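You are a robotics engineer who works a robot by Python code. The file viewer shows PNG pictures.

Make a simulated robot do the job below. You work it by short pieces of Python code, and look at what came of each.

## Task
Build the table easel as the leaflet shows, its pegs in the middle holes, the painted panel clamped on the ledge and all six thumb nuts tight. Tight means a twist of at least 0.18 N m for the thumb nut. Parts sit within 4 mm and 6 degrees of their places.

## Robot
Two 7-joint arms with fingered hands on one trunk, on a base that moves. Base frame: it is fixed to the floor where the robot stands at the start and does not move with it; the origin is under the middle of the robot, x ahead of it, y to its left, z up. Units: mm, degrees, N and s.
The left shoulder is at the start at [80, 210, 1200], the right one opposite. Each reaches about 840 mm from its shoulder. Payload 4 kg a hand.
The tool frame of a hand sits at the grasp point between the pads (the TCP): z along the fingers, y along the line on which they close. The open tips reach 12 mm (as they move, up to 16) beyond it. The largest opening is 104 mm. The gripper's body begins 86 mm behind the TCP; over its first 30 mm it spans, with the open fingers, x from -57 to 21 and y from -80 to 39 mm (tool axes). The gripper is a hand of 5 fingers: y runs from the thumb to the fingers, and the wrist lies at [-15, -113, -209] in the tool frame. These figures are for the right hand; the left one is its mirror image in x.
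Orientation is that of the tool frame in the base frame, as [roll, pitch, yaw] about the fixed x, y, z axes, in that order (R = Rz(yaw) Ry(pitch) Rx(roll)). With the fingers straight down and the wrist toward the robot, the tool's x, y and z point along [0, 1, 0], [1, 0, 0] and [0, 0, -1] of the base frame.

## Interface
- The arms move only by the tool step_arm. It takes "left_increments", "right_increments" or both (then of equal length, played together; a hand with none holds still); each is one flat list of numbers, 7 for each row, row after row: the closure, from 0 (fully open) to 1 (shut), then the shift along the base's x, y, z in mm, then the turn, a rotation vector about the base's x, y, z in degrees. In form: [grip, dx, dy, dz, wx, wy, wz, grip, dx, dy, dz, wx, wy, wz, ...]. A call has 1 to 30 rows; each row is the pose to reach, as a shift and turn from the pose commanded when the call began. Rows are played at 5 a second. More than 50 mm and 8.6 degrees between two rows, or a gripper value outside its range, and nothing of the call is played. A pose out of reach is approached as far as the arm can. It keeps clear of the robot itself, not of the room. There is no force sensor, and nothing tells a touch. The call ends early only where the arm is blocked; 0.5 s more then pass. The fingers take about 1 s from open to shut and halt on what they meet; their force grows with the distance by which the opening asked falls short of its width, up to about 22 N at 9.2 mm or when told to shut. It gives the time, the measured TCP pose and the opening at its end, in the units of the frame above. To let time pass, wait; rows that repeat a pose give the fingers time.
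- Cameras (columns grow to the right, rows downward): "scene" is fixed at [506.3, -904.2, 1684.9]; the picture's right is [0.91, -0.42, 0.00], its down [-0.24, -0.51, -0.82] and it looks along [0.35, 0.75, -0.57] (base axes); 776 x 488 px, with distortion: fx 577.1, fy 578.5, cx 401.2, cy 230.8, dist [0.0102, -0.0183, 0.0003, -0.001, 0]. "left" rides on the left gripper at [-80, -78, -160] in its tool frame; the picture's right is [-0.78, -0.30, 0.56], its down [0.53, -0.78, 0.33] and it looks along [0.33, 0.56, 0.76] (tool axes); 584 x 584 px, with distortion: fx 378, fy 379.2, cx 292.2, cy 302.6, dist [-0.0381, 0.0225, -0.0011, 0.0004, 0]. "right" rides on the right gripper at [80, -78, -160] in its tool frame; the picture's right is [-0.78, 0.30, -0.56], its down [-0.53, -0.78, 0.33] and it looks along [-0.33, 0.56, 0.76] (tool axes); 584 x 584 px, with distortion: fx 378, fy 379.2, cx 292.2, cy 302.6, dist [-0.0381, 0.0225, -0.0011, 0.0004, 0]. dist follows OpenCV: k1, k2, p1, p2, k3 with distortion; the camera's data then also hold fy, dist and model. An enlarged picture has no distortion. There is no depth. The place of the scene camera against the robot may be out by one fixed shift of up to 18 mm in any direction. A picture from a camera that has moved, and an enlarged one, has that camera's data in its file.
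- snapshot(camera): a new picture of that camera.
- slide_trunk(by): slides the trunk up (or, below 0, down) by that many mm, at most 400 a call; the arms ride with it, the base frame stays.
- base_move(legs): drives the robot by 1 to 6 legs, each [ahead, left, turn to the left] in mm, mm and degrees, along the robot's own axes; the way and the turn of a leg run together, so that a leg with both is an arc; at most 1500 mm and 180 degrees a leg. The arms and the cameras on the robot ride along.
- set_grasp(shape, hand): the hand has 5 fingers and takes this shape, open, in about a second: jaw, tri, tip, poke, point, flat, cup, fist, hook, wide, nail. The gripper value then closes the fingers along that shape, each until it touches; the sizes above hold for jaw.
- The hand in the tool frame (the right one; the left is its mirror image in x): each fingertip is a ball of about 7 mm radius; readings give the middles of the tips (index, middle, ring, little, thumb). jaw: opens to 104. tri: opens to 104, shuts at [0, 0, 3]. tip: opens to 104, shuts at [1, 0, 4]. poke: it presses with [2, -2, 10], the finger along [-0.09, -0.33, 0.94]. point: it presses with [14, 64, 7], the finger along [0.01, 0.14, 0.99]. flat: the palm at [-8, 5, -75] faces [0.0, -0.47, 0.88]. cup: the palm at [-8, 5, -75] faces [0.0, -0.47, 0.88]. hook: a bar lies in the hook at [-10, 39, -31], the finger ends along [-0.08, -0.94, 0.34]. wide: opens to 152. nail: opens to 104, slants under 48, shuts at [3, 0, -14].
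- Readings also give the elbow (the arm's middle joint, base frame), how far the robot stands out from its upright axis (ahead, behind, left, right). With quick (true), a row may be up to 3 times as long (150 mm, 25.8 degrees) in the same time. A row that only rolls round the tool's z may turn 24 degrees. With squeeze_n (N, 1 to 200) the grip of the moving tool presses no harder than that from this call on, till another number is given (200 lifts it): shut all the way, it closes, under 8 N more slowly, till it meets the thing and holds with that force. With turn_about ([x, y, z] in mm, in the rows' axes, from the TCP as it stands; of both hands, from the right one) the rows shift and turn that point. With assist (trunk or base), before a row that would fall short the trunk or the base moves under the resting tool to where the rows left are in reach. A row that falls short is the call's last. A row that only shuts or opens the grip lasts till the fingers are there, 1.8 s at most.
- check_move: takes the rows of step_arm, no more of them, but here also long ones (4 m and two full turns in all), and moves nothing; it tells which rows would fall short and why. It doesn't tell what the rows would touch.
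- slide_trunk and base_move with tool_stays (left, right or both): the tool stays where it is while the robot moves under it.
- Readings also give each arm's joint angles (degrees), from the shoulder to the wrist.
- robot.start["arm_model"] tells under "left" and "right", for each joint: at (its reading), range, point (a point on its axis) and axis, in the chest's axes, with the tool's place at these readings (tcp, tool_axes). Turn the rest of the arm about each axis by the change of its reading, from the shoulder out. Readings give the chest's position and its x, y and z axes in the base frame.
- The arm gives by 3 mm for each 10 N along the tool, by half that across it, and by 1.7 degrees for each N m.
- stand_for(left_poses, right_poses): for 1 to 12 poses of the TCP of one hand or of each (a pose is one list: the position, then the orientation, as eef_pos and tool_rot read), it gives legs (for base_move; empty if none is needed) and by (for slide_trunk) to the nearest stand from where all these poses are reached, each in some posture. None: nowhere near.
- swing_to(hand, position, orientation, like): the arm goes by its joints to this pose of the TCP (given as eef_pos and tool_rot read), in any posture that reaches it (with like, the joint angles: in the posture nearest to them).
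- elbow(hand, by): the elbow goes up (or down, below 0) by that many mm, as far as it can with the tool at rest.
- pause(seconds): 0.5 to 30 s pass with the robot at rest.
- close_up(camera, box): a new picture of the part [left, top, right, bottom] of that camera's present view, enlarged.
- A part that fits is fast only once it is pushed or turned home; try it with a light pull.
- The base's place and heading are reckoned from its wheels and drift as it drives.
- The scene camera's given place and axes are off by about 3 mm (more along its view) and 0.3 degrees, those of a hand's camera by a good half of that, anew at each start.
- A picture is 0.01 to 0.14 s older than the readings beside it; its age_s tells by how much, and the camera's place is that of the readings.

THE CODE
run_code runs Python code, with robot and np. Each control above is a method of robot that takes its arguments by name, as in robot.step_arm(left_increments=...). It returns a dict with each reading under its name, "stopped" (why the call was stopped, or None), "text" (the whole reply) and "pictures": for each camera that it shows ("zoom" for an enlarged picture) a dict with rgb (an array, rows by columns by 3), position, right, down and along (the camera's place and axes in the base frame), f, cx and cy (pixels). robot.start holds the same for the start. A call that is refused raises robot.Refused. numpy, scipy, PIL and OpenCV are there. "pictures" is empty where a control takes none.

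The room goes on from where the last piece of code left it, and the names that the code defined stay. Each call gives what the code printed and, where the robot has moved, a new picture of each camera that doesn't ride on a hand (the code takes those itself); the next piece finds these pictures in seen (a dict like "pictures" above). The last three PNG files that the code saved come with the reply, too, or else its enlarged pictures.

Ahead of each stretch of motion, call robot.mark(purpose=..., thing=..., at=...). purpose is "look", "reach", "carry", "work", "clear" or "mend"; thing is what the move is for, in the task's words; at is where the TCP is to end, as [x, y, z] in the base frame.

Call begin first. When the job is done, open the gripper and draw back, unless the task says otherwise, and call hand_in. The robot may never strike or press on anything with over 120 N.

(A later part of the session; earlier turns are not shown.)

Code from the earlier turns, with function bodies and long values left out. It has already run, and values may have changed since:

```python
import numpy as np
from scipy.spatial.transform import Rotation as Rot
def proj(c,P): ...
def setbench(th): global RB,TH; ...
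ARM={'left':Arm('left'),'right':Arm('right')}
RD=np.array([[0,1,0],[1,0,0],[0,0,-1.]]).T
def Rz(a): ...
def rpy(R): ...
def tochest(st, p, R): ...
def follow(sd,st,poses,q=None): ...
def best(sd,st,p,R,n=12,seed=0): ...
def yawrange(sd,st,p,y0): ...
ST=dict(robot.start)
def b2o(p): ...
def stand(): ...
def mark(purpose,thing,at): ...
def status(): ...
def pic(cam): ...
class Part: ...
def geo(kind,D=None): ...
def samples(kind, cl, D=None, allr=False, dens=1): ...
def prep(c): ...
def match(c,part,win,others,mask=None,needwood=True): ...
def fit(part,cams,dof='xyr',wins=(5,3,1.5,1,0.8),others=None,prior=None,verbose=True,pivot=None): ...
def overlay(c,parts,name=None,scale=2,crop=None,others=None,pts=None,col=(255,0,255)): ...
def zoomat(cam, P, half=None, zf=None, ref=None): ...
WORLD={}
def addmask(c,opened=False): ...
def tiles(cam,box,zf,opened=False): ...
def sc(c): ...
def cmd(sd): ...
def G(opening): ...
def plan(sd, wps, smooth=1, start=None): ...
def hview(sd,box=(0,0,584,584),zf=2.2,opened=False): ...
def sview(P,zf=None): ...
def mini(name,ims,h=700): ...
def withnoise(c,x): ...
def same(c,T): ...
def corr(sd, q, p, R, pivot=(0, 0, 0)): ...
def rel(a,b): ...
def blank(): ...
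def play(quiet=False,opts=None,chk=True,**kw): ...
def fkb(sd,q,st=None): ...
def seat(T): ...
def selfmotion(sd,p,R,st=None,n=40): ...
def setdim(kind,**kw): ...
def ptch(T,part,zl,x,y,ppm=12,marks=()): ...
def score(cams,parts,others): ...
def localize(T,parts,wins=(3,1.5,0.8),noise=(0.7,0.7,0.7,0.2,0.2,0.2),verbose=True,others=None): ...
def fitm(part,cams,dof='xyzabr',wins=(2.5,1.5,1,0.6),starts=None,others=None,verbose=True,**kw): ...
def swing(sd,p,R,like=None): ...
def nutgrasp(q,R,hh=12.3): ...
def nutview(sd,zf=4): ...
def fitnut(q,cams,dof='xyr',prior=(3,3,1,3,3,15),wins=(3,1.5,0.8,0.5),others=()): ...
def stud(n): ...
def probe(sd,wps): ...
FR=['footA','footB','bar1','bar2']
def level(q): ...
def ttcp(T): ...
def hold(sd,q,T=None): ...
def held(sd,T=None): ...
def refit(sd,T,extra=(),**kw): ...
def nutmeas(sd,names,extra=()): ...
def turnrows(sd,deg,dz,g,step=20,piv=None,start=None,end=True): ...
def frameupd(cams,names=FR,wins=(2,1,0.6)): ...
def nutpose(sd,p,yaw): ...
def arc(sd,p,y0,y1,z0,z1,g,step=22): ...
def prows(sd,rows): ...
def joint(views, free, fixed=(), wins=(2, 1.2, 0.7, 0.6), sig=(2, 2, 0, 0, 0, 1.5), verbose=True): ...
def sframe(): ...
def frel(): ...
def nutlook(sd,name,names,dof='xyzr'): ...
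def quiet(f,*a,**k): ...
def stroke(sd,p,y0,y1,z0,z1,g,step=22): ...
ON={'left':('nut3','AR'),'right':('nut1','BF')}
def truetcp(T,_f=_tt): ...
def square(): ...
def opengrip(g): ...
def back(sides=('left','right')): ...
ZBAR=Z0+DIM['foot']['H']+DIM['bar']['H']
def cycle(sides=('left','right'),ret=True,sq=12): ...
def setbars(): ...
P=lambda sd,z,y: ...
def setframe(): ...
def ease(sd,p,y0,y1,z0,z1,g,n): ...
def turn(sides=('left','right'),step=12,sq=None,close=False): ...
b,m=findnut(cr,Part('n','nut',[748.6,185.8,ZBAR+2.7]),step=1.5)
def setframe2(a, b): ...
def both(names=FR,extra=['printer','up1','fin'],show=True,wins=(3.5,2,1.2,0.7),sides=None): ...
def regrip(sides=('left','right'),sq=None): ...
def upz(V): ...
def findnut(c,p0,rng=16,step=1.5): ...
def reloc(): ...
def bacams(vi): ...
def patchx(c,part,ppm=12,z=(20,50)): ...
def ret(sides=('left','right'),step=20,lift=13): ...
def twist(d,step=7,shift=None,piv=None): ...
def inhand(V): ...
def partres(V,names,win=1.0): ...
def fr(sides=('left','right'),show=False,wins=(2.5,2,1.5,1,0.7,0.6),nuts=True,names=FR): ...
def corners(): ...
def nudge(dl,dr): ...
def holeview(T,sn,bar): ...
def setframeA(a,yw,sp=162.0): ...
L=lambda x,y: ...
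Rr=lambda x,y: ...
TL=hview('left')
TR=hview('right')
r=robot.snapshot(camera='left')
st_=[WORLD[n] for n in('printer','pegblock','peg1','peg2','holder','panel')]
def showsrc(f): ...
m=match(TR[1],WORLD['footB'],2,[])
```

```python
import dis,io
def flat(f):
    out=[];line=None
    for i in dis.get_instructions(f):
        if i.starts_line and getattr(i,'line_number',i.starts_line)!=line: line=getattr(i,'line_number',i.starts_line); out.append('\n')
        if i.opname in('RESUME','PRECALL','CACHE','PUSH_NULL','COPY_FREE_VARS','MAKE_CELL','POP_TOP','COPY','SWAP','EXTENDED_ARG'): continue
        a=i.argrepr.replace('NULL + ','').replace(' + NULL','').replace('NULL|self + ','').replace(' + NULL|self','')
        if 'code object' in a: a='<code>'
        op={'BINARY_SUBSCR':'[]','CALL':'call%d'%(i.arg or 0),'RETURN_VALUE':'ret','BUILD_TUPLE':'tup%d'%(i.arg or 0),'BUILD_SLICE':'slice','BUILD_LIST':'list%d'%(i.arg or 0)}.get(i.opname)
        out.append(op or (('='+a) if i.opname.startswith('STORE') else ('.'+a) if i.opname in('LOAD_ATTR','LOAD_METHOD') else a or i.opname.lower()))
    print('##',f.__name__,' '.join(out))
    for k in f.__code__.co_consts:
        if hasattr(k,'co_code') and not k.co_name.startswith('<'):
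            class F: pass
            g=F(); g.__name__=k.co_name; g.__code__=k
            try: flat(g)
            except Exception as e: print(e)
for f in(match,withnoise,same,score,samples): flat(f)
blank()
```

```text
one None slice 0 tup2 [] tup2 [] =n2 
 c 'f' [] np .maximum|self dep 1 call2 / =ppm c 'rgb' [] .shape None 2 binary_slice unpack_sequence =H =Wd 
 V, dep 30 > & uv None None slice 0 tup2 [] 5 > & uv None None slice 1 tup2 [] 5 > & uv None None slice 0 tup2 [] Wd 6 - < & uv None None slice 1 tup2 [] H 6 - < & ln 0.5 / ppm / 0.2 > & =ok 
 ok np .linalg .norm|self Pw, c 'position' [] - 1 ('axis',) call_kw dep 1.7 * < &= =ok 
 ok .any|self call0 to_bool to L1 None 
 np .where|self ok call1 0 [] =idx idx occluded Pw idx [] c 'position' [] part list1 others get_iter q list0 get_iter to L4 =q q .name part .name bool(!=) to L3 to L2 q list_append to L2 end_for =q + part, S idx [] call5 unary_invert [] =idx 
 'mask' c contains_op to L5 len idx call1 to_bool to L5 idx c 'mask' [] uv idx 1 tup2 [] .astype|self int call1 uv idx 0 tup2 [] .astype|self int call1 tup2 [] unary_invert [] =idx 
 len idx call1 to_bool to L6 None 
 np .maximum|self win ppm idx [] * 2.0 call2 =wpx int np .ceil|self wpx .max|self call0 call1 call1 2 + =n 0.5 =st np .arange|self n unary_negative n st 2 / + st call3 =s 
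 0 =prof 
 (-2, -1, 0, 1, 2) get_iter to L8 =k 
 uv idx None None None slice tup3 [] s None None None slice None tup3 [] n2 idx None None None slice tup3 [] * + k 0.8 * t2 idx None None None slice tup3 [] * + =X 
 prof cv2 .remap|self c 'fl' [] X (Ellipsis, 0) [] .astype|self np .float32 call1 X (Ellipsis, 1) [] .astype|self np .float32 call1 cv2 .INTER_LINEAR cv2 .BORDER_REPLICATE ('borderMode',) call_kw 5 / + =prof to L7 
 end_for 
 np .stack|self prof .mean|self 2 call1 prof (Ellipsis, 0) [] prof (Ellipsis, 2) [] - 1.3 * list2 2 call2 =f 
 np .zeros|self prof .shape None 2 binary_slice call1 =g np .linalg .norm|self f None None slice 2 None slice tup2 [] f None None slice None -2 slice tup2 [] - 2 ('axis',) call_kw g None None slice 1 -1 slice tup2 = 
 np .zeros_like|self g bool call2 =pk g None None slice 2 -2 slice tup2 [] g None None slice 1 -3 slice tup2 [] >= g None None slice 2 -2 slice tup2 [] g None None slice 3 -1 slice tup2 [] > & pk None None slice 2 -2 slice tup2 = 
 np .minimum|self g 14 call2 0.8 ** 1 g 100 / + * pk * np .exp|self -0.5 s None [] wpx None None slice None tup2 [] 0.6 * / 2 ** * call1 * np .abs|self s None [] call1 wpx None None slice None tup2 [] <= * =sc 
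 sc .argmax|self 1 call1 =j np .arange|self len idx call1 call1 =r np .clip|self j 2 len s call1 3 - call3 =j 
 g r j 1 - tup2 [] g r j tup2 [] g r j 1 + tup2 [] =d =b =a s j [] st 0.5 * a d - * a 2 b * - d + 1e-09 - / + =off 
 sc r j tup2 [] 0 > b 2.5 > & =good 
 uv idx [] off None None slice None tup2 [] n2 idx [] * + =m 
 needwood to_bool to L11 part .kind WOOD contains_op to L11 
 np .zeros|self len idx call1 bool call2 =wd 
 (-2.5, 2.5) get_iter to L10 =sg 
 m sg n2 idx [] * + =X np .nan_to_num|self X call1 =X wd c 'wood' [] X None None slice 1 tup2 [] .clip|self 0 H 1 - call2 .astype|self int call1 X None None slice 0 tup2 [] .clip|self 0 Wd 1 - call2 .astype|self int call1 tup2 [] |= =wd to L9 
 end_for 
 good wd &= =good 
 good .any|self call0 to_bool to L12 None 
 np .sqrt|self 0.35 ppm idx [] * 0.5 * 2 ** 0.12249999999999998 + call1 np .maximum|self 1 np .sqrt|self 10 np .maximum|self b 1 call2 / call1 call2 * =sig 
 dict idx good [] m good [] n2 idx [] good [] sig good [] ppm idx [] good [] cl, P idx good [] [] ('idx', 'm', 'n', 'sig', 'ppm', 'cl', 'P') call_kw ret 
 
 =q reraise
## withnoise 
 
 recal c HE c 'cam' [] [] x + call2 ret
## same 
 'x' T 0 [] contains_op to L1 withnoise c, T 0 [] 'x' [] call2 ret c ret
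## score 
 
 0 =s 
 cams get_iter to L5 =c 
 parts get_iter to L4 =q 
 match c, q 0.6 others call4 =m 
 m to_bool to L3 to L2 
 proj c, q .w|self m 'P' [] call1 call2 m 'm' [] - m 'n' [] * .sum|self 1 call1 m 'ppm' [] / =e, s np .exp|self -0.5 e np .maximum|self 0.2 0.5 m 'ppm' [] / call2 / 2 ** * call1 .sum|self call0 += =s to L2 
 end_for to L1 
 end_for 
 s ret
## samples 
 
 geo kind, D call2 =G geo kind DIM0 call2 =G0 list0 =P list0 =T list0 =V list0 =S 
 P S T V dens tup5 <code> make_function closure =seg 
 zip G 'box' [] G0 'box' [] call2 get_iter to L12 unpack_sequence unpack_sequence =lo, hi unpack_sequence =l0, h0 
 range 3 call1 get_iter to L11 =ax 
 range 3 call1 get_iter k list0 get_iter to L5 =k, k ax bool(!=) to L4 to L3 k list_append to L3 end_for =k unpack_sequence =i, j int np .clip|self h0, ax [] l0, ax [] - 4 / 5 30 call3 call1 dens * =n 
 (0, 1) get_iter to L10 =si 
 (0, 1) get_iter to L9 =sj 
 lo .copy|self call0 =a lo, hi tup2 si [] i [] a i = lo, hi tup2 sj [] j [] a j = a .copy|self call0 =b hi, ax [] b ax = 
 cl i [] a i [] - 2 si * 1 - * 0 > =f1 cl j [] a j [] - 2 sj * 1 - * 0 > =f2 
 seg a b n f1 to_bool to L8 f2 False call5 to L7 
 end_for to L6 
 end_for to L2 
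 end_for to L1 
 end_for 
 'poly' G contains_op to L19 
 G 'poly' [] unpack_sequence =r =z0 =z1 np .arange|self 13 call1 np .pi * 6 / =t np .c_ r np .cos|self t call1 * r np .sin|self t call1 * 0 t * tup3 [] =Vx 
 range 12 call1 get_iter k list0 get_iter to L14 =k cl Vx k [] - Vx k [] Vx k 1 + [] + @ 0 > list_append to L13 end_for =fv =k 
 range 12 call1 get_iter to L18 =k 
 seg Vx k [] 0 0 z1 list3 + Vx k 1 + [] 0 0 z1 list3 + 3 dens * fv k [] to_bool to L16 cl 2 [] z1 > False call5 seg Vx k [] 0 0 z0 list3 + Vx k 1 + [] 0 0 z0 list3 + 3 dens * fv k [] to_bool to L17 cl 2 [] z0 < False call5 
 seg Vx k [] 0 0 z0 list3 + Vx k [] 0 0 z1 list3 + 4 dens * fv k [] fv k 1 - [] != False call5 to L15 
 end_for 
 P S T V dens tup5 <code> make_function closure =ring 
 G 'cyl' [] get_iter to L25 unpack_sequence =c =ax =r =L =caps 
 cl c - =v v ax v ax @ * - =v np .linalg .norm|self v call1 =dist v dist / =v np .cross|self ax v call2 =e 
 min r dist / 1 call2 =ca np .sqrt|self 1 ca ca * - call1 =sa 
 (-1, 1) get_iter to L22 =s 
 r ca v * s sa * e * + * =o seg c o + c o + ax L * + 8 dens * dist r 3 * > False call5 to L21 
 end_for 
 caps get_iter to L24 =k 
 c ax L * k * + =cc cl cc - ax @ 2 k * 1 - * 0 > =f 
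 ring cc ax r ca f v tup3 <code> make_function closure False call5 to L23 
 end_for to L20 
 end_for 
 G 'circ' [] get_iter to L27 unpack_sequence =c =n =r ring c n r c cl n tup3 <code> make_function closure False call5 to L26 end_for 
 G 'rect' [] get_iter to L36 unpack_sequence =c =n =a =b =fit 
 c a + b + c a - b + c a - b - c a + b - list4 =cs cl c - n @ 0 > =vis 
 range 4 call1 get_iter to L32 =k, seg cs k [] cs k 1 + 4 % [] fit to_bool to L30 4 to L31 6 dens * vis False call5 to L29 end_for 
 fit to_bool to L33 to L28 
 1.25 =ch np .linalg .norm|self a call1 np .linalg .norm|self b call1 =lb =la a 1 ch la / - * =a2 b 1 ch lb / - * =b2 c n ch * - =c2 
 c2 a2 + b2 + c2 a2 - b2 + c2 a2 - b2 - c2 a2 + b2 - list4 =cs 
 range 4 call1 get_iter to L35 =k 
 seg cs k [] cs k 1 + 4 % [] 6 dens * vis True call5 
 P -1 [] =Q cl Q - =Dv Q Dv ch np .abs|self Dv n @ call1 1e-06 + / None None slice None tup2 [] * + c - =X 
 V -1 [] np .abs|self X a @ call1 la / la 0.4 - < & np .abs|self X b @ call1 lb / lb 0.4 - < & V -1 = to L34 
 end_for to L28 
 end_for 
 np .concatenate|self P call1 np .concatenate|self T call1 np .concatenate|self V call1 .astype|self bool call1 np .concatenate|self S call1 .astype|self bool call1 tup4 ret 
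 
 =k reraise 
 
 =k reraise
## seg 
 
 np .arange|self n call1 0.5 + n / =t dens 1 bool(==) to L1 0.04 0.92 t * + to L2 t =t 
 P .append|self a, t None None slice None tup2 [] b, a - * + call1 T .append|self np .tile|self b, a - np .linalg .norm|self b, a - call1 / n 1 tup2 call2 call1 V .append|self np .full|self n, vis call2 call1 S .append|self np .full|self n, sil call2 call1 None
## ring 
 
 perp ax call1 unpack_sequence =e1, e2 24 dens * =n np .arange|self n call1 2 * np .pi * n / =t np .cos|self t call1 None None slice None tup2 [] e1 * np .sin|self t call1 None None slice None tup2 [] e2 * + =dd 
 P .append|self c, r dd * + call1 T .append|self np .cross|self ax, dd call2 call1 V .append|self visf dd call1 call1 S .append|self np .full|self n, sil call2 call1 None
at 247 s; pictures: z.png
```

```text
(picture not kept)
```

```python
def _mv(q,x,piv):
    D=Rot.from_rotvec(np.radians(x[3:])).as_matrix(); b=q.copy(); b.p=piv+D@(q.p-piv)+x[:3]; b.R=D@q.R; return b
def mfit(views,groups,fixed=(),wins=(3,2,1.2,0.7,0.6),csig=(1.2,1.2,1.2,0.2,0.2,0.2),others=None,verbose=True,fsig=1.0,it=2):
    """views: lists of tiles; groups: (names, prior6[, pivot]); updates WORLD; returns views with fitted camera noise"""
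    groups=[(([g[0]] if isinstance(g[0],str) else list(g[0])),np.array(g[1],float),(np.array(g[2],float) if len(g)>2 else None)) for g in groups]
    base={n:WORLD[n].copy() for g in groups for n in g[0]}; base.update({n:WORLD[n] for n in fixed})
    piv=[g[2] if g[2] is not None else np.mean([base[n].p for n in g[0]],0) for g in groups]
    gi={n:i for i,g in enumerate(groups) for n in g[0]}
    nv=len(views); X=np.zeros((nv+len(groups),6)); SG=np.zeros_like(X)
    for i,T in enumerate(views):
        if T[0]['cam']!='scene': X[i]=T[0].get('x',np.zeros(6)); SG[i]=csig
    for i,g in enumerate(groups): SG[nv+i]=g[1]
    free=SG.ravel()>0
    cam=lambda c,x: c if c['cam']=='scene' else withnoise(c,x)
    part=lambda n,X: _mv(base[n],X[nv+gi[n]],piv[gi[n]]) if n in gi else base[n]
    for T in views:
        for c in T:
            if 'fl' not in c: prep(c)
    for win in wins:
        cur={n:part(n,X) for n in base}; oth=[cur.get(n,q) for n,q in WORLD.items()] if others is None else [cur.get(n,WORLD[n]) for n in others]
        M=[]
        for i,T in enumerate(views):
            for c in T:
                cc=cam(c,X[i])
                for n,q in cur.items():
                    m=match(cc,q,win,oth)
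                    if m: M.append((i,c,n,m))
        for _ in range(it):
            H=np.zeros((X.size,X.size)); gvec=np.zeros(X.size); st={}; cc_={}
            for i,c,n,m in M:
                if id(c) not in cc_:
                    cc_[id(c)]=[cam(c,X[i])]+([cam(c,X[i]+np.eye(6)[k]*0.01) for k in range(6)] if c['cam']!='scene' else [])
                cs=cc_[id(c)]; Pw=part(n,X).w(m['P']); f=lambda c_,P_:((proj(c_,P_)-m['m'])*m['n']).sum(1)/m['sig']
                r=f(cs[0],Pw); J=[]; ix=[]
                for k,c2 in enumerate(cs[1:]): J.append((f(c2,Pw)-r)/0.01); ix.append(i*6+k)
                if n in gi:
                    for k in range(6):
                        if SG[nv+gi[n],k]>0:
                            X2=X.copy(); X2[nv+gi[n],k]+=0.01; J.append((f(cs[0],part(n,X2).w(m['P']))-r)/0.01); ix.append((nv+gi[n])*6+k)
                e=r*m['sig']/m['ppm']; st.setdefault((i,n),[]).append(e)
                if not J: continue
                J=np.array(J).T; s=np.maximum(1.0,0.35*win*m['ppm']/m['sig']); w=1/(1+(r/s)**2)/s**2*(0.25 if n in gi else 0.25/fsig**2)
                H[np.ix_(ix,ix)]+=J.T@(J*w[:,None]); gvec[ix]+=J.T@(w*r)
            pw=np.where(free,1/np.maximum(SG.ravel(),1e-9)**2,0); H+=np.diag(pw); gvec+=pw*X.ravel()
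            d=np.zeros(X.size); d[free]=-np.linalg.solve(H[np.ix_(free,free)],gvec[free]); X+=d.reshape(X.shape)
    sdv=np.zeros(X.size); sdv[free]=np.sqrt(np.diag(np.linalg.inv(H[np.ix_(free,free)]))); sdv=sdv.reshape(X.shape)
    for n in gi: WORLD[n]=part(n,X)
    out=[]
    for i,T in enumerate(views):
        if T[0]['cam']=='scene': out.append(T)
        else:
            o_=[withnoise(c,X[i]) for c in T]
            for c in o_: c['x']=X[i].copy()
            out.append(o_)
        if verbose: print(' ',T[0]['cam'],X[i].round(2).tolist(),{n:(len(np.concatenate(e)),round(float(np.median(np.abs(np.concatenate(e)))),2)) for (j,n),e in st.items() if j==i})
    if verbose:
        for k,g in enumerate(groups): q=WORLD[g[0][0]]; print('  ',g[0][0],q.p.round(2).tolist(),np.round(rpy(q.R),2).tolist(),'d',X[nv+k].round(2).tolist(),'sd',sdv[nv+k].round(2).tolist())
    return out
FLAT=(10,10,0,0,0,5)
def nz(T,x):
    o_=[withnoise(c,np.array(x,float)) for c in T]
    for c in o_: c['x']=np.array(x,float)
    return o_
# start: frame from the left view, right camera shifted to agree with it
for n in FR:
    pass
setframeA(np.array([837.0,367.6,0])+Rz(-22.8)@[74.2,0,0],-22.8,160.5)
TR0=nz(TR,np.r_[(RB.T@np.array([4.4,5.2,0]) if False else b2o([4.4,5.2,0])-b2o([0,0,0]))@TR[0]['tR'],0,0,0])
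V=mfit([TL,TR0],[(n,FLAT) for n in FR],[],wins=(2,1.2,0.7,0.6),csig=(2,2,2,0.25,0.25,0.25))
frel(); corners()
SS=sframe()
V=mfit(V+[SS],[(FR,FLAT)],['printer','pegblock','peg1','peg2','holder'],wins=(4,3,2,1.2,0.7,0.6),csig=(2,2,2,0.25,0.25,0.25),fsig=2)
mini('a.png',[overlay(same(pic(sd),T),[WORLD[k] for k in FR]+st_,scale=1.5) for sd,T in zip(('left','right'),V)],876)
```

```text
left [-1.37, 2.37, -1.08, -0.04, -0.15, -0.07] {'footB': (300, 0.08), 'bar1': (258, 0.05), 'bar2': (111, 0.15), 'footA': (286, 0.03)}
  right [3.05, 1.28, 0.24, 0.1, -0.06, 0.08] {'footB': (351, 0.08), 'bar1': (222, 0.07), 'bar2': (7, 0.02)}
   footA [834.57, 365.41, 799.95] [0.0, 0.0, -22.54] d [-2.43, -2.19, 0.0, 0.0, 0.0, 0.26] sd [1.38, 1.38, 0.0, 0.0, 0.0, 0.18]
   footB [771.07, 218.32, 799.95] [0.0, 0.0, -22.85] d [-3.74, -1.32, 0.0, 0.0, 0.0, -0.05] sd [1.44, 1.38, 0.0, 0.0, 0.0, 0.18]
   bar1 [871.17, 262.38, 829.79] [0.0, 0.0, -22.93] d [-3.41, -2.37, 0.0, 0.0, 0.0, -0.13] sd [1.41, 1.4, 0.0, 0.0, 0.0, 0.18]
   bar2 [734.08, 321.08, 829.79] [0.0, 0.0, -23.27] d [-3.14, -1.41, 0.0, 0.0, 0.0, -0.47] sd [1.39, 1.39, 0.0, 0.0, 0.0, 0.18]
frame ([-2.26, -160.2, 0.0], [0.0, 0.0, -0.31]) bars -22.93 -23.27 A -22.54
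  corners  AR -0.39 (0.6,0.6) BR -0.08 (-0.4,1.1) AF -0.72 (0.2,-1.0) BF -0.41 (0.3,-0.2)
  left [-3.3, 1.29, -0.91, -0.07, -0.06, -0.01] {'footB': (300, 0.08), 'bar1': (254, 0.07), 'printer': (212, 0.72), 'pegblock': (144, 0.08), 'peg1': (70, 0.1), 'peg2': (65, 0.13), 'holder': (162, 0.25), 'footA': (286, 0.04), 'bar2': (99, 0.17)}
  right [3.74, -0.76, 1.17, -0.08, -0.1, 0.09] {'footA': (1, 0.23), 'footB': (376, 0.06), 'bar1': (221, 0.07), 'printer': (206, 0.12), 'pegblock': (218, 0.06), 'peg1': (91, 0.09), 'peg2': (103, 0.17), 'holder': (174, 0.18), 'bar2': (22, 0.12)}
  scene [0.0, 0.0, 0.0, 0.0, 0.0, 0.0] {'footB': (107, 0.09), 'bar1': (78, 0.31), 'bar2': (4, 0.44), 'printer': (126, 0.15)}
   footA [833.24, 366.8, 799.95] [0.0, 0.0, -22.6] d [-1.4, 1.43, 0.0, 0.0, 0.0, -0.06] sd [0.08, 0.09, 0.0, 0.0, 0.0, 0.03]
at 247 s; pictures: a.png
```

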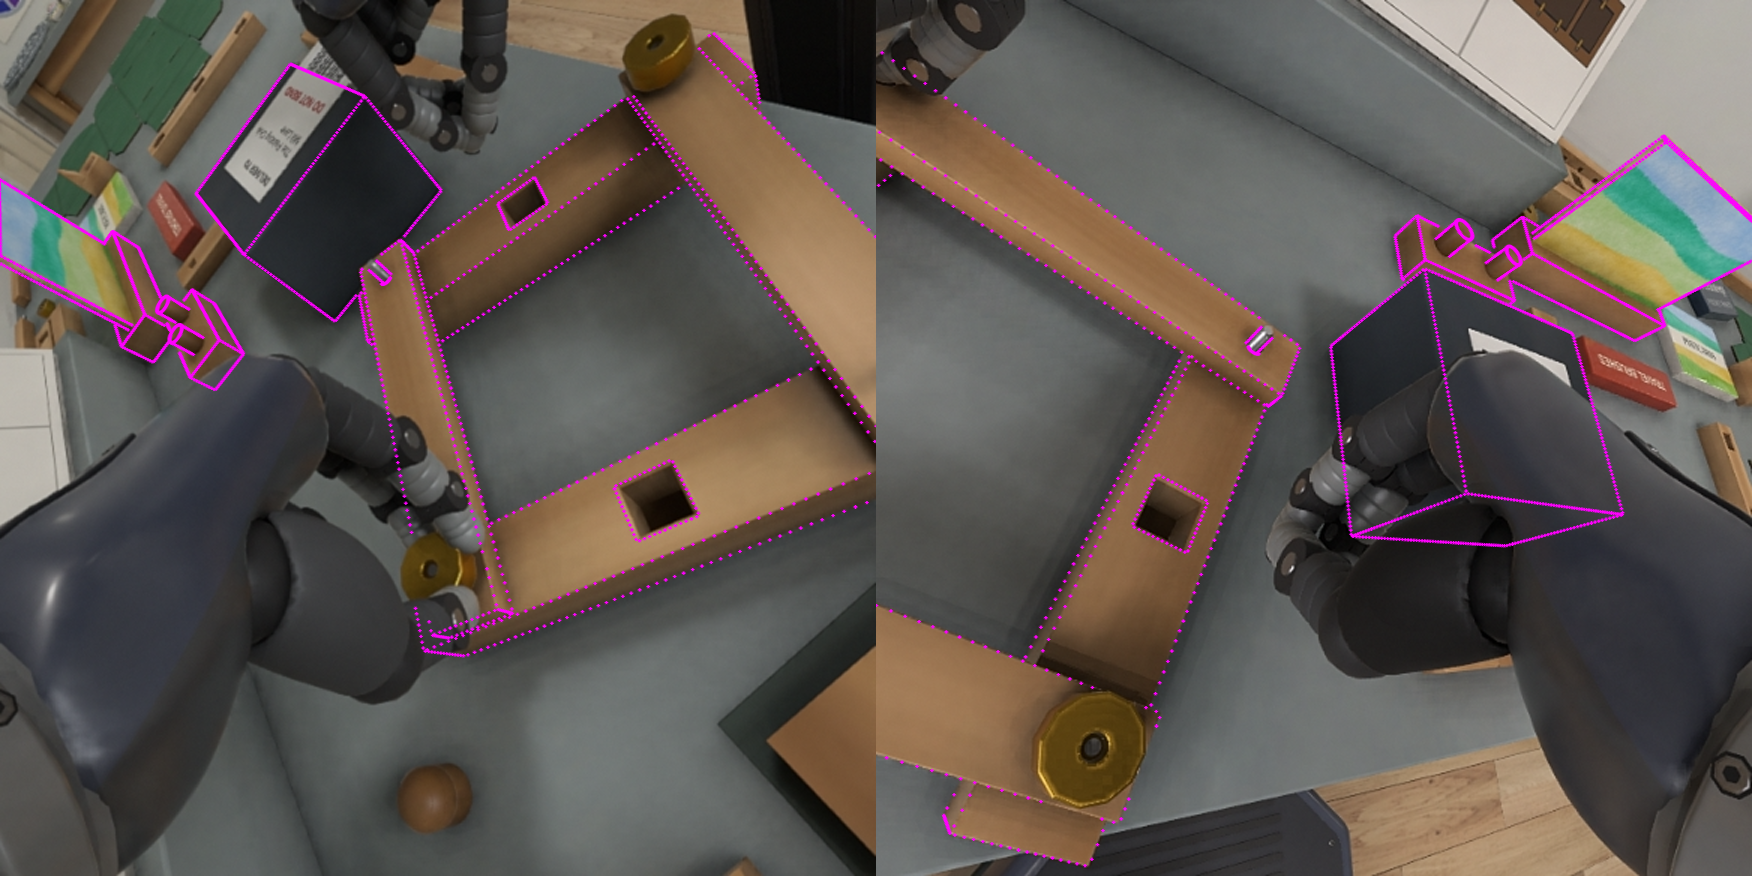

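```python
def nutfit(T,n,sn,zf=4,pri=0.4):
    sd=T[0]['cam']; sp=stud(sn); sp[2]=WORLD[n].p[2] if abs(WORLD[n].p[2]-ZBAR-5)<10 else ZBAR+1
    z=[addmask(same(zoomat(sd,[sp+[0,0,8]],zf=zf,ref=same(pic(sd),T)),T))]
    q=quiet(fitnut,Part(n,'nut',sp),z,'xyzr',prior=(pri,pri,1.5,1,1,15),wins=(2,1,0.6)); WORLD[n]=q; p,R=ttcp(T)
    ty=np.degrees(np.arctan2(R[1,1],R[0,1]))
    print(' ',sd,n,sn,'stud',sp[:2].round(1),'d',(q.p-sp)[:2].round(1),'gap %.2f'%(q.p[2]-ZBAR),'sc',round(score(z,[q],[])),'nut-foot %.1f'%((q.yaw()-WORLD['foot'+sn[0]].yaw())%30),'hand',((q.p-p)@R).round(1),'yaw %.1f'%ty,'off',(p-cmd(sd)[0]).round(1),'open',ST[sd+'_opening'])
    return z[0],q
WORLD['nut1'].p[2]=842;WORLD['nut3'].p[2]=842
o_=[nutfit(T,*ON[T[0]['cam']]) for T in V[:2]]
mini('a.png',[overlay(z,[q],scale=1) for z,q in o_],584)
# trial of the way back
for T in V[:2]: seat(T)
print(stud('AR'),stud('BF'))
```

```text
left nut3 AR stud [901.7 338.3] d [-0.4  0.5] gap 1.41 sc 49 nut-foot 6.0 hand [ 7.2  0.  11.8] yaw -106.3 off [-1.4  1.4  0. ] open 13.3
  right nut1 BF stud [701.2 248.7] d [-0.  0.] gap 1.02 sc 75 nut-foot 8.8 hand [ 39.5 -71.7  12.1] yaw -26.2 off [ 0.8 -2.3  0.3] open 10.4
seat left [-1.4  1.4  0. ] [-0.1 -0.2  0.7]
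seat right [ 0.8 -2.3  0.3] [-0.3  0.2 -0.7]
[901.7 338.3 854.8] [701.2 248.7 854.8]
at 247 s; pictures: a.png
```

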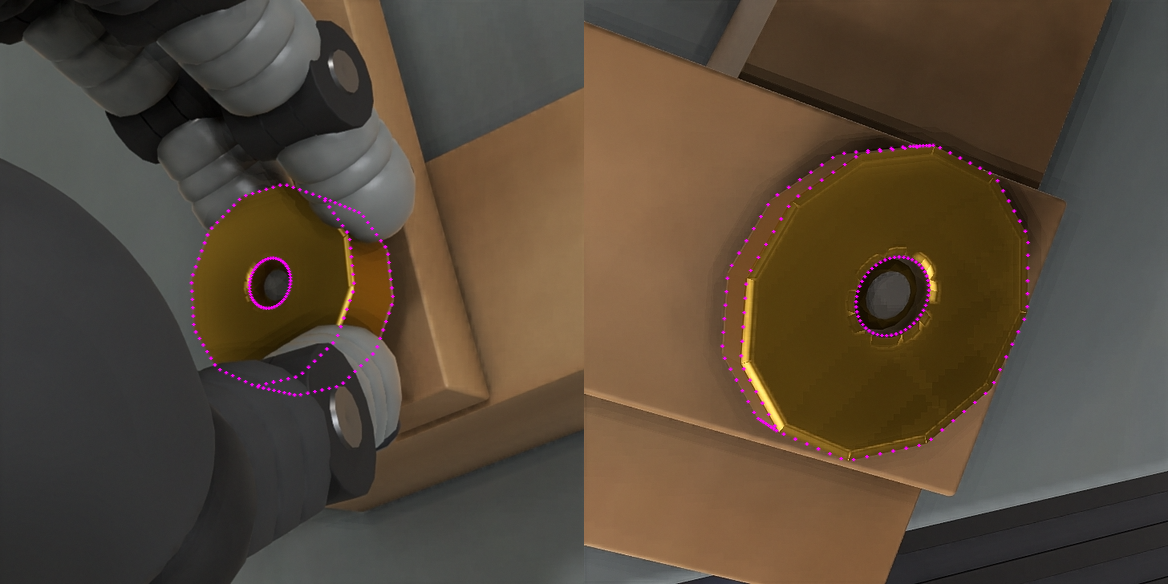

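```python
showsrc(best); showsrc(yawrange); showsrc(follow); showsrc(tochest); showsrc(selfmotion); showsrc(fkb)
print(ARM['right'].__class__, [a for a in dir(ARM['right']) if not a.startswith('_')])
st=stand()
for nm,sd,p in(('AF','right',[750,342,860]),('AFnow','right',[765,395,860]),('BR','right',[900,182,860]),('AF','left',[750,342,855]),('nut2','right',[867,-37,812]),('nut4','right',[1071,-270,812])):
    out=[]
    for y in(-90,-60,-30,0,30,60,90,120):
        b=best(sd,st,np.array(p,float),Rz(y)@RD)
        out.append('%d:%s'%(y,'-' if b is None else np.round(b[0],0) if np.ndim(b[0])==0 else np.round(b[1],0)))
    print(nm,sd,out)
print(b)
blank()
```

```text
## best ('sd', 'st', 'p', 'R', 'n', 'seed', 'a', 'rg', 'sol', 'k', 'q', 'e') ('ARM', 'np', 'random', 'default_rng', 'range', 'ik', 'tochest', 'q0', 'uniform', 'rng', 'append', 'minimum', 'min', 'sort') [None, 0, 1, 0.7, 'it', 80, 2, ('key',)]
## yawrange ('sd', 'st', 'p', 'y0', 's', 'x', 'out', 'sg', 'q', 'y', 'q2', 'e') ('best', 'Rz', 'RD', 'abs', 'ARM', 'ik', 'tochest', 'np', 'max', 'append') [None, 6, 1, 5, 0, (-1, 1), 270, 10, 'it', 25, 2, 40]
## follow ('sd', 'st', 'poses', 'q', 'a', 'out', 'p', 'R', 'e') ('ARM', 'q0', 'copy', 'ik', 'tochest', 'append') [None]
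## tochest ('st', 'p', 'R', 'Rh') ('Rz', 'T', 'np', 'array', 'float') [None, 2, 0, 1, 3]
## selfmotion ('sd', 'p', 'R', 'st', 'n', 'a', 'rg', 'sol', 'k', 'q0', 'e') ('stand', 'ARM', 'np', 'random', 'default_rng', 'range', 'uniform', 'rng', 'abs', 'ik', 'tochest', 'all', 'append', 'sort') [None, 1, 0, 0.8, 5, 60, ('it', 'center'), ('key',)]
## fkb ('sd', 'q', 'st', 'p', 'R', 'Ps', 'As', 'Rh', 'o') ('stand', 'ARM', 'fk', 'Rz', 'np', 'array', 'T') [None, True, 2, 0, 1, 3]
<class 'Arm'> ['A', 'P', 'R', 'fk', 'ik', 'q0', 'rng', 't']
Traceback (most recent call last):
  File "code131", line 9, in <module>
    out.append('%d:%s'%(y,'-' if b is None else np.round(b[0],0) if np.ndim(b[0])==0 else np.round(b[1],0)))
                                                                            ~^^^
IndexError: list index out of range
at 247 s; pictures: none, as the robot has not moved
```

```python
print(ARM['right'].rng, ARM['left'].rng)
def reach(sd,p,Rs,st=None,n=12):
    st=stand() if st is None else np.array(st,float); out=[]
    for R in Rs:
        b=best(sd,st,np.array(p,float),R,n); out.append(None if not b else b[0])
    return out
for nm,sd,p in(('AF','right',[750,342,860]),('AFnow','right',[765,395,860]),('BR','right',[900,182,860]),('AF','left',[750,342,855]),('nut2','right',[867,-37,812]),('nut4','right',[1071,-270,812])):
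    ys=(-90,-60,-30,0,30,60,90,120); o_=reach(sd,p,[Rz(y)@RD for y in ys])
    print(nm,sd,['%d:%s'%(y,'-' if b is None else round(float(b[0]))) for y,b in zip(ys,o_)])
print(o_)
blank()
```

```text
[[-107.  107.]
 [ -66.  124.]
 [-147.  147.]
 [   2.  147.]
 [-164.  164.]
 [-115.  115.]
 [-172.  172.]] [[-107.  107.]
 [ -66.  124.]
 [-147.  147.]
 [   2.  147.]
 [-164.  164.]
 [-115.  115.]
 [-172.  172.]]
AF right ['-90:-', '-60:-', '-30:-', '0:-', '30:31', '60:38', '90:27', '120:-']
AFnow right ['-90:-', '-60:-', '-30:-', '0:-', '30:-', '60:-', '90:-', '120:-']
BR right ['-90:-', '-60:-', '-30:18', '0:35', '30:48', '60:52', '90:34', '120:-']
AF left ['-90:22', '-60:22', '-30:30', '0:30', '30:24', '60:26', '90:13', '120:8']
nut2 right ['-90:19', '-60:30', '-30:26', '0:36', '30:47', '60:42', '90:25', '120:27']
nut4 right ['-90:-', '-60:31', '-30:48', '0:51', '30:39', '60:2', '90:-', '120:-']
[None, (np.float64(31.395806768002686), array([-22. ,  62.3,  60.2,  33.4, -84.2, -61.9,  64. ])), (np.float64(48.405636821733765), array([-26.5,  57.9,  67.2,  50.4, -60.5, -49.1,  14.8])), (np.float64(50.64750621417798), array([-22.4,  61.2,  77.2,  52.6, -37.7, -51. , -38.2])), (np.float64(38.86755157306217), array([ -8.9,  61.2,  66. ,  40.9, -19.7, -65.2, -68. ])), (np.float64(2.0), array([ 11.7,  71.5,  57.6,   4. , -17.8, -68.1, -88.3])), None, None]
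at 247 s; pictures: z.png
```

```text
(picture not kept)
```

```python
bf=stud('BF'); p,R=nutpose('right',[bf[0],bf[1],842],20)
p0,R0=cmd('right')
wps=[(p0+[-4,6,14],R0,G(36),60,40),(p+[0,0,20],R,G(36),120,42),(p+[0,0,15],R,G(36),60,40)]
rows=plan('right',wps); rows+=[rows[-1]]; print(len(rows))
mark('mend','base frame',p)
pl,Rl=cmd('left')
play(opts=dict(squeeze_n=12),right=rows,left=[(pl,Rl,1.0)])
def fr2(sides=('left','right'),wins=(3,2,1.2,0.7,0.6),each=True,show=False,stat=('printer',),extra=[]):
    V=[hview(sd) for sd in sides]; SS=sframe()
    V=mfit(V+[SS],[(FR+extra,FLAT)],[],wins=(6,4,3,2,1.2,0.8),csig=(2,2,2,0.25,0.25,0.25),verbose=False)
    if each: V=mfit(V,[(n,(2,2,0,0,0,1)) for n in FR],stat,wins=(1.5,1,0.7,0.6),csig=(2,2,2,0.25,0.25,0.25),fsig=2,verbose=False)
    frel(); corners(); print('  A',WORLD['footA'].p[:2].round(1),'cam',[T[0]['x'].round(1).tolist() for T in V[:-1]])
    if show: mini('a.png',[overlay(same(pic(sd),T),[WORLD[k] for k in FR+extra],scale=1.2) for sd,T in zip(sides,V)],600)
    else: blank()
    return V[:-1]
V=fr2(show=True)
for T in V: nutfit(T,*ON[T[0]['cam']])
```

```text
10
right at [704.5, 248.8, 868.8] off [2.8, -0.5, -1.8] [-0.07, 0.19, -0.12] open 35.0 q [-37, 73, -92, 70, 38, -83, 94] t 249.7
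left at [897.7, 339.1, 854.2] off [3.2, -1.9, -0.2] [-0.05, -0.09, -0.42] open 14.3 q [45, 64, -54, 38, 79, -108, -117] t 249.7
frame ([-2.22, -160.17, 0.0], [0.0, 0.0, -0.31]) bars -22.87 -23.16 A -22.4
  corners  AR -0.48 (0.5,0.6) BR -0.17 (-0.3,1.0) AF -0.76 (-0.1,-1.1) BF -0.45 (0.1,-0.3)
  A [832.7 367. ] cam [[-2.6, 1.7, -0.2, 0.1, -0.1, -0.2], [2.3, -0.3, 0.8, 0.0, -0.1, -0.2]]
  left nut3 AR stud [901.3 338.8] d [-0.2  0.4] gap 1.12 sc 50 nut-foot 5.9 hand [ 6.8 -0.1 12. ] yaw -106.6 off [ 0.1  0.2 -0.1] open 14.3
  right nut1 BF stud [701.1 248.4] d [-0.2 -0. ] gap 0.76 sc 71 nut-foot 9.4 hand [-0.7 -0.8 27.3] yaw 20.0 off [-0.1  0.1 -1.3] open 35.0
at 250 s; pictures: scene, a.png
```

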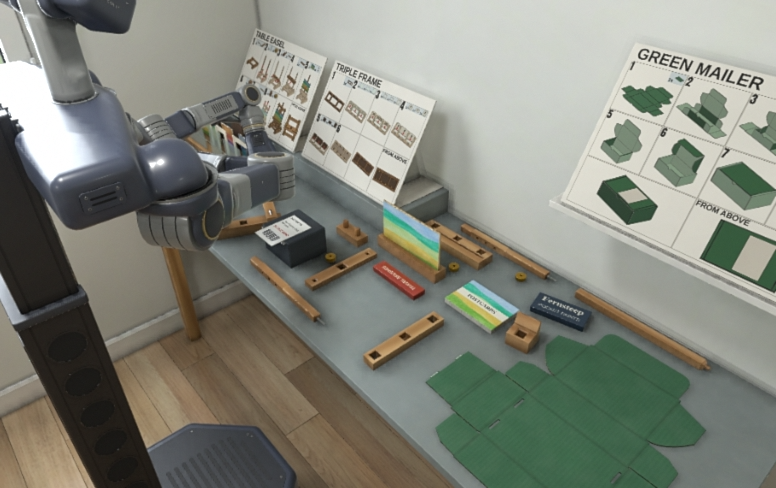

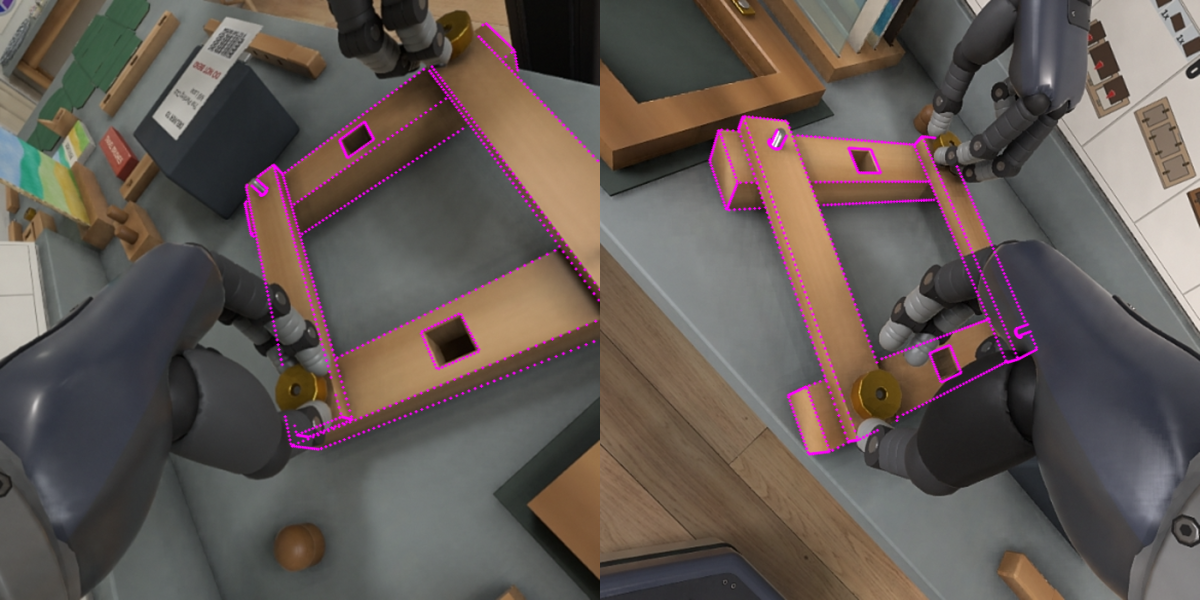

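```python
for T in V: seat(T)
A=WORLD['footA']; ar=stud('AR'); bf=stud('BF')
pr,Rr_=nutpose('right',[bf[0],bf[1],841.8],20)
pl,Rl=cmd('left')
dy=0-(A.yaw()+WORLD['footB'].yaw())/2; ar1=np.array([900.,341,ar[2]])
def xf(p,R,t,extra=0):
    D=Rz(dy*t); c=ar+(ar1-ar)*t; return c+D@(p-ar),Rz(extra*t)@D@R
n=9; ts=(1-np.cos(np.pi*np.arange(1,n+1)/n))/2
g=G(36)
rr=[(pr+[0,0,7],Rr_,g),(pr+[0,0,1],Rr_,g),(pr,Rr_,g),(pr,Rr_,1.0)]+[(*xf(pr,Rr_,t),1.0) for t in ts]
rl=[(pl,Rl,1.0)]*4+[(*xf(pl,Rl,t),1.0) for t in ts]
mark('mend','base frame',rr[-1][0])
play(right=rr+[rr[-1]],left=rl+[rl[-1]])
for n_ in FR+['nut1','nut3']:
    q=WORLD[n_].copy(); q.p,q.R=xf(q.p,q.R,1); WORLD[n_]=q
V=fr2(show=True)
for T in V: nutfit(T,*ON[T[0]['cam']])
```

```text
seat left [ 0.1  0.2 -0.1] [ 0.   0.1 -0.3]
seat right [-0.1  0.1 -1.3] [-0.1  0.1  0. ]
right at [752.1, 180.6, 855.6] off [2.2, -1.0, 0.2] [-0.06, 0.36, 0.33] open 16.8 q [-13, 74, -100, 86, 39, -63, 72] t 253.8
left at [895.8, 338.6, 855.3] off [3.0, -2.1, 0.9] [0.3, -0.06, -0.47] open 14.9 q [54, 57, -52, 53, 79, -99, -95] t 253.8
frame ([-1.02, -161.72, 0.0], [0.0, 0.0, -0.24]) bars -0.85 -1.09 A -0.41
  corners  AR -0.45 (0.3,0.9) BR -0.21 (0.5,-0.5) AF -0.68 (-0.7,0.6) BF -0.45 (0.2,-0.3)
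  A [825.7 342.4] cam [[-1.8, 0.4, 0.8, -0.1, -0.0, -0.0], [2.0, 1.1, 0.9, -0.0, -0.1, 0.2]]
  left nut3 AR stud [899.9 341.8] d [-0.3  0.2] gap 1.08 sc 52 nut-foot 5.2 hand [ 6.  -1.3 12.2] yaw -84.6 off [ 0.8 -0.4  0.1] open 14.9
  right nut1 BF stud [749.3 181.5] d [-0.6 -0.1] gap 1.30 sc 62 nut-foot 9.8 hand [ 0.6 -1.8 13.5] yaw 42.7 off [0.6 0.5 0.7] open 16.8
at 254 s; pictures: scene, a.png
```

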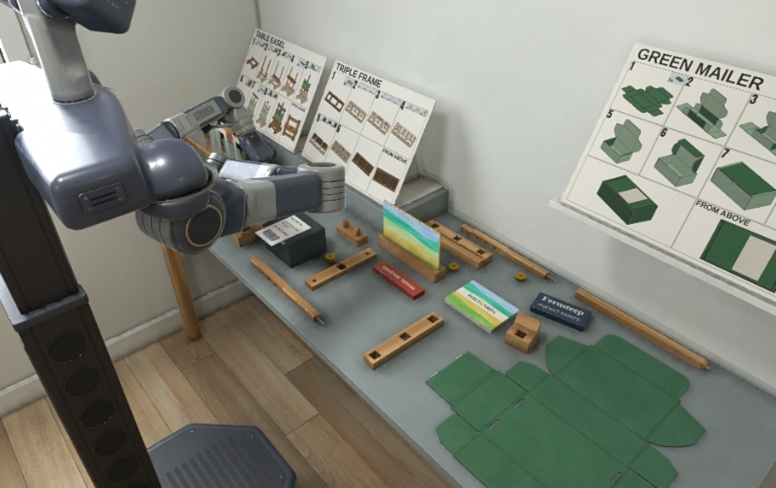

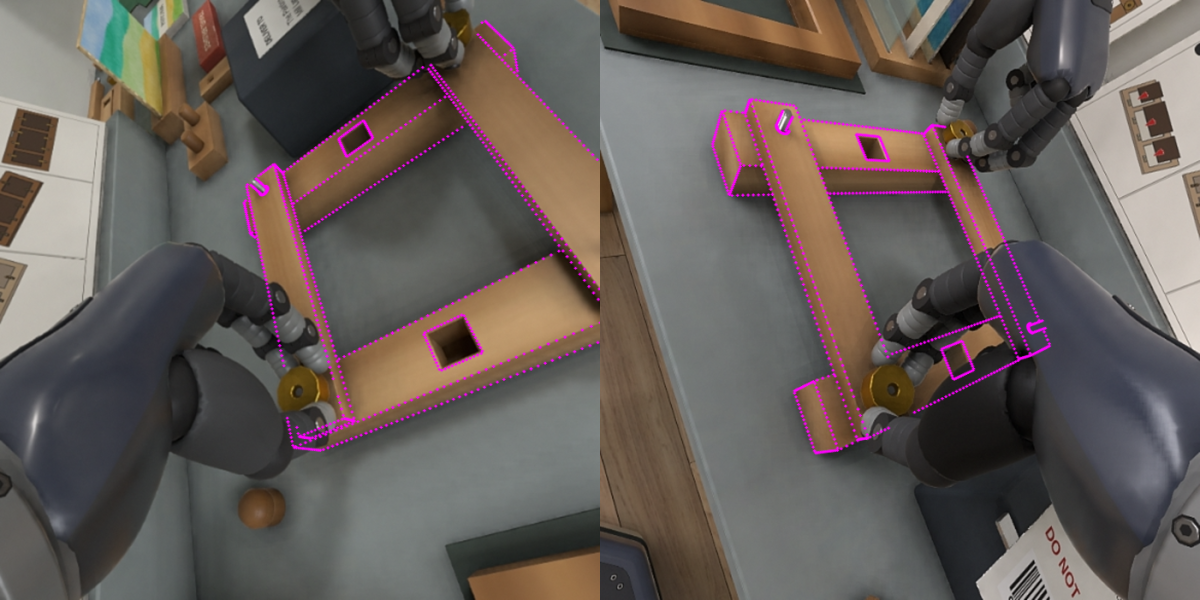

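```python
for T in V: seat(T)
pl,Rl=cmd('left'); pr,Rr_=cmd('right')
q=WORLD['nut2']; Rn=Rz(15)@RD; pn=nutgrasp(q,Rn)
rl=[(pl,Rl,G(31)),(pl+[0,0,8],Rl,G(31))]; rl+=plan('left',[(pl+[0,0,30],Rl,G(35),120,40),(np.array([850,400,940.]),Rz(-60)@RD,G(35),180,40),(np.array([760,480,950.]),Rz(-25)@RD,G(35),180,40)],start=rl[-1])
rr=[(pr,Rr_,G(31)),(pr+[0,0,8],Rr_,G(31))]; rr+=plan('right',[(pr+[8,-3,65],Rr_,G(36),150,40),(np.array([850,-10,922.]),Rz(18)@RD,G(36),200,40),(pn+[0,-4,85],Rn,G(36),150,40),(pn+[0,0,38],Rn,G(36),120,40)],start=rr[-1]); rr+=[rr[-1]]
print(len(rl),len(rr))
mark('reach','thumb nut',pn)
play(left=rl,right=rr)
T=hview('right'); T=mfit([T],[],['printer','top','pegblock','brush','holder'],wins=(4,3,2,1.2,0.7),csig=(2,2,2,0.25,0.25,0.25))[0]
z=[addmask(same(zoomat('right',[q.p+[0,0,8]],zf=4,ref=same(pic('right'),T)),T))]
q=fitnut(q,z,'xyr'); WORLD['nut2']=q
mini('a.png',[overlay(same(pic('right'),T),[q,WORLD['printer'],WORLD['top']],scale=1.2),pic('left')['rgb']],700); status()
```

```text
seat left [ 0.8 -0.4  0.1] [ 0.3 -0.2 -0.5]
seat right [0.6 0.5 0.7] [-0.1  0.3  0.2]
12 15
left at [760.4, 478.8, 950.3] off [0.4, -1.2, 0.3] [-0.13, -0.05, 0.08] open 33.8 q [90, 49, -43, 87, 70, -100, -51] t 258.0
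right at [869.8, -37.9, 849.7] off [1.0, -0.9, -0.6] [0.29, 0.08, 0.08] open 35.1 q [24, 74, -106, 100, 33, -65, 78] t 258.0
  right [2.2, 0.16, 0.94, 0.11, -0.2, 0.23] {'printer': (163, 0.06), 'pegblock': (173, 0.06), 'top': (236, 0.1), 'holder': (2, 0.03), 'brush': (32, 0.21)}
nut2 p=[867.33, -37.31, 799.95] yaw=12.70 zaxis=[0.0, 0.0] d [0.0, -0.01, 0.0, 0.0, 0.0, 0.04] sd [0.03, 0.03, 0.96] [(77, 0.08)]
left [760.4 478.8 950.3] rot [ -0.1  -0.1 -24.9] open 33.8 tri q [90, 49, -43, 87, 70, -100, -51] elb [456.0, 396.0, 991.0]
right [869.8 -37.9 849.7] rot [ 0.3  0.  15.1] open 35.1 tri q [24, 74, -106, 100, 33, -65, 78] elb [728.0, -377.0, 1119.0]
stand [ 393.2  -32.1    0.1 1199.7] t 258.0
at 258 s; pictures: scene, a.png
```

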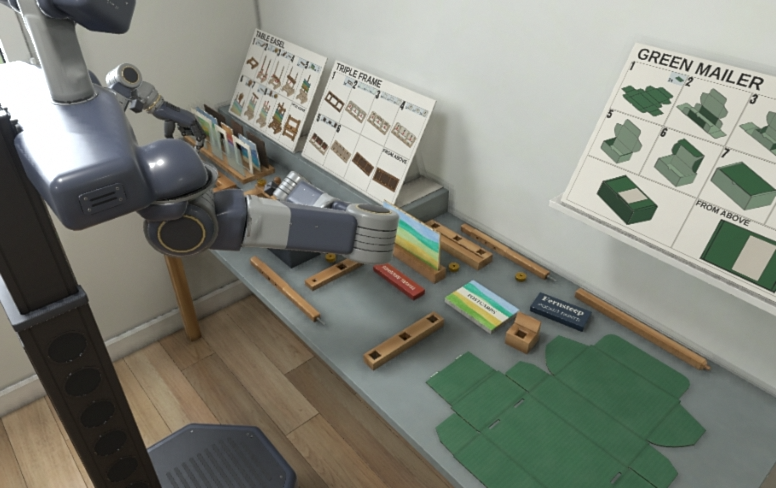

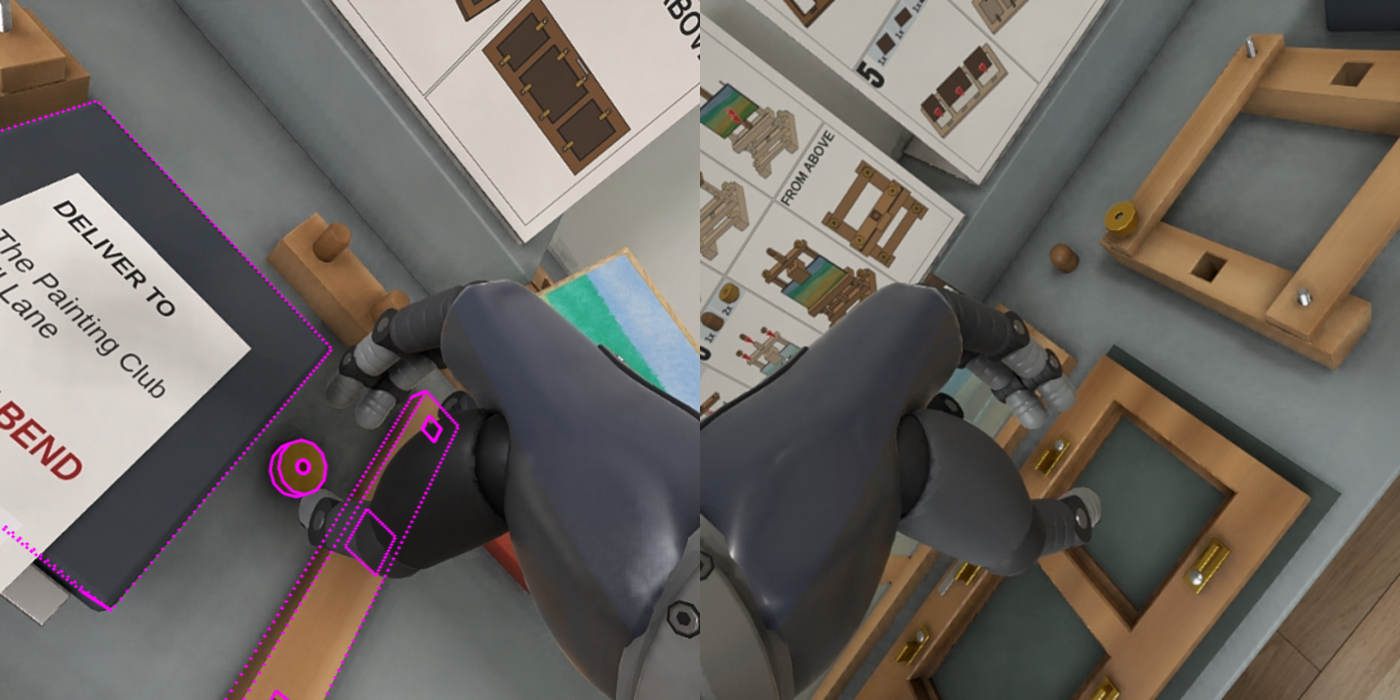

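```python
seat(T)
pn=nutgrasp(q,Rn,hh=12.8)
rr=plan('right',[(pn+[0,0,8],Rn,G(36),80,40),(pn,Rn,G(36),40,40)]); rr+=[(pn,Rn,G(36)),(pn,Rn,1.0),(pn,Rn,1.0)]
play(opts=dict(squeeze_n=10),right=rr)
print(np.round(ST['right_fingertips'],1).tolist())
T=hview('right'); T=mfit([T],[],['printer','top','pegblock'],wins=(3,2,1.2,0.7),csig=(2,2,2,0.25,0.25,0.25))[0]
z=[same(c,T) for c in nutview('right')]
q=fitnut(q,z,'xyzabr',prior=(3,3,1,3,3,15)); hold('right',q,T)
mini('a.png',[overlay(z[0],[q],scale=1)],500)
```

```text
seat right [-1.2  0.3  0.8] [-0.1  0.2  0. ]
right at [872.3, -38.6, 814.1] off [3.5, -1.6, 1.3] [0.32, -0.02, -0.32] open 16.2 q [24, 69, -110, 95, 28, -61, 80] t 260.0
[[8.7, 15.1, 3.8], [-8.6, 13.1, 3.9], [-24.3, -7.3, -54.7], [-36.4, -7.8, -61.6], [0.1, -22.3, 4.4]]
  right [0.78, 0.27, 1.72, 0.11, -0.06, 0.2] {'printer': (116, 0.02), 'pegblock': (107, 0.03), 'top': (81, 0.06)}
nut2 p=[867.85, -36.32, 801.46] yaw=12.86 zaxis=[-0.2, -0.3] d [-0.1, 0.06, 0.17, 0.13, 0.18, -0.05] sd [0.21, 0.14, 0.36, 0.51, 0.47, 1.04] [(77, 0.08)]
  in hand [1.21, -1.37, 11.97] [-180.0, 0.4, 91.7] tcp [869.5, -37.2, 813.4] cmd off [0.7, -0.3, 0.7]
at 260 s; pictures: scene, a.png
```

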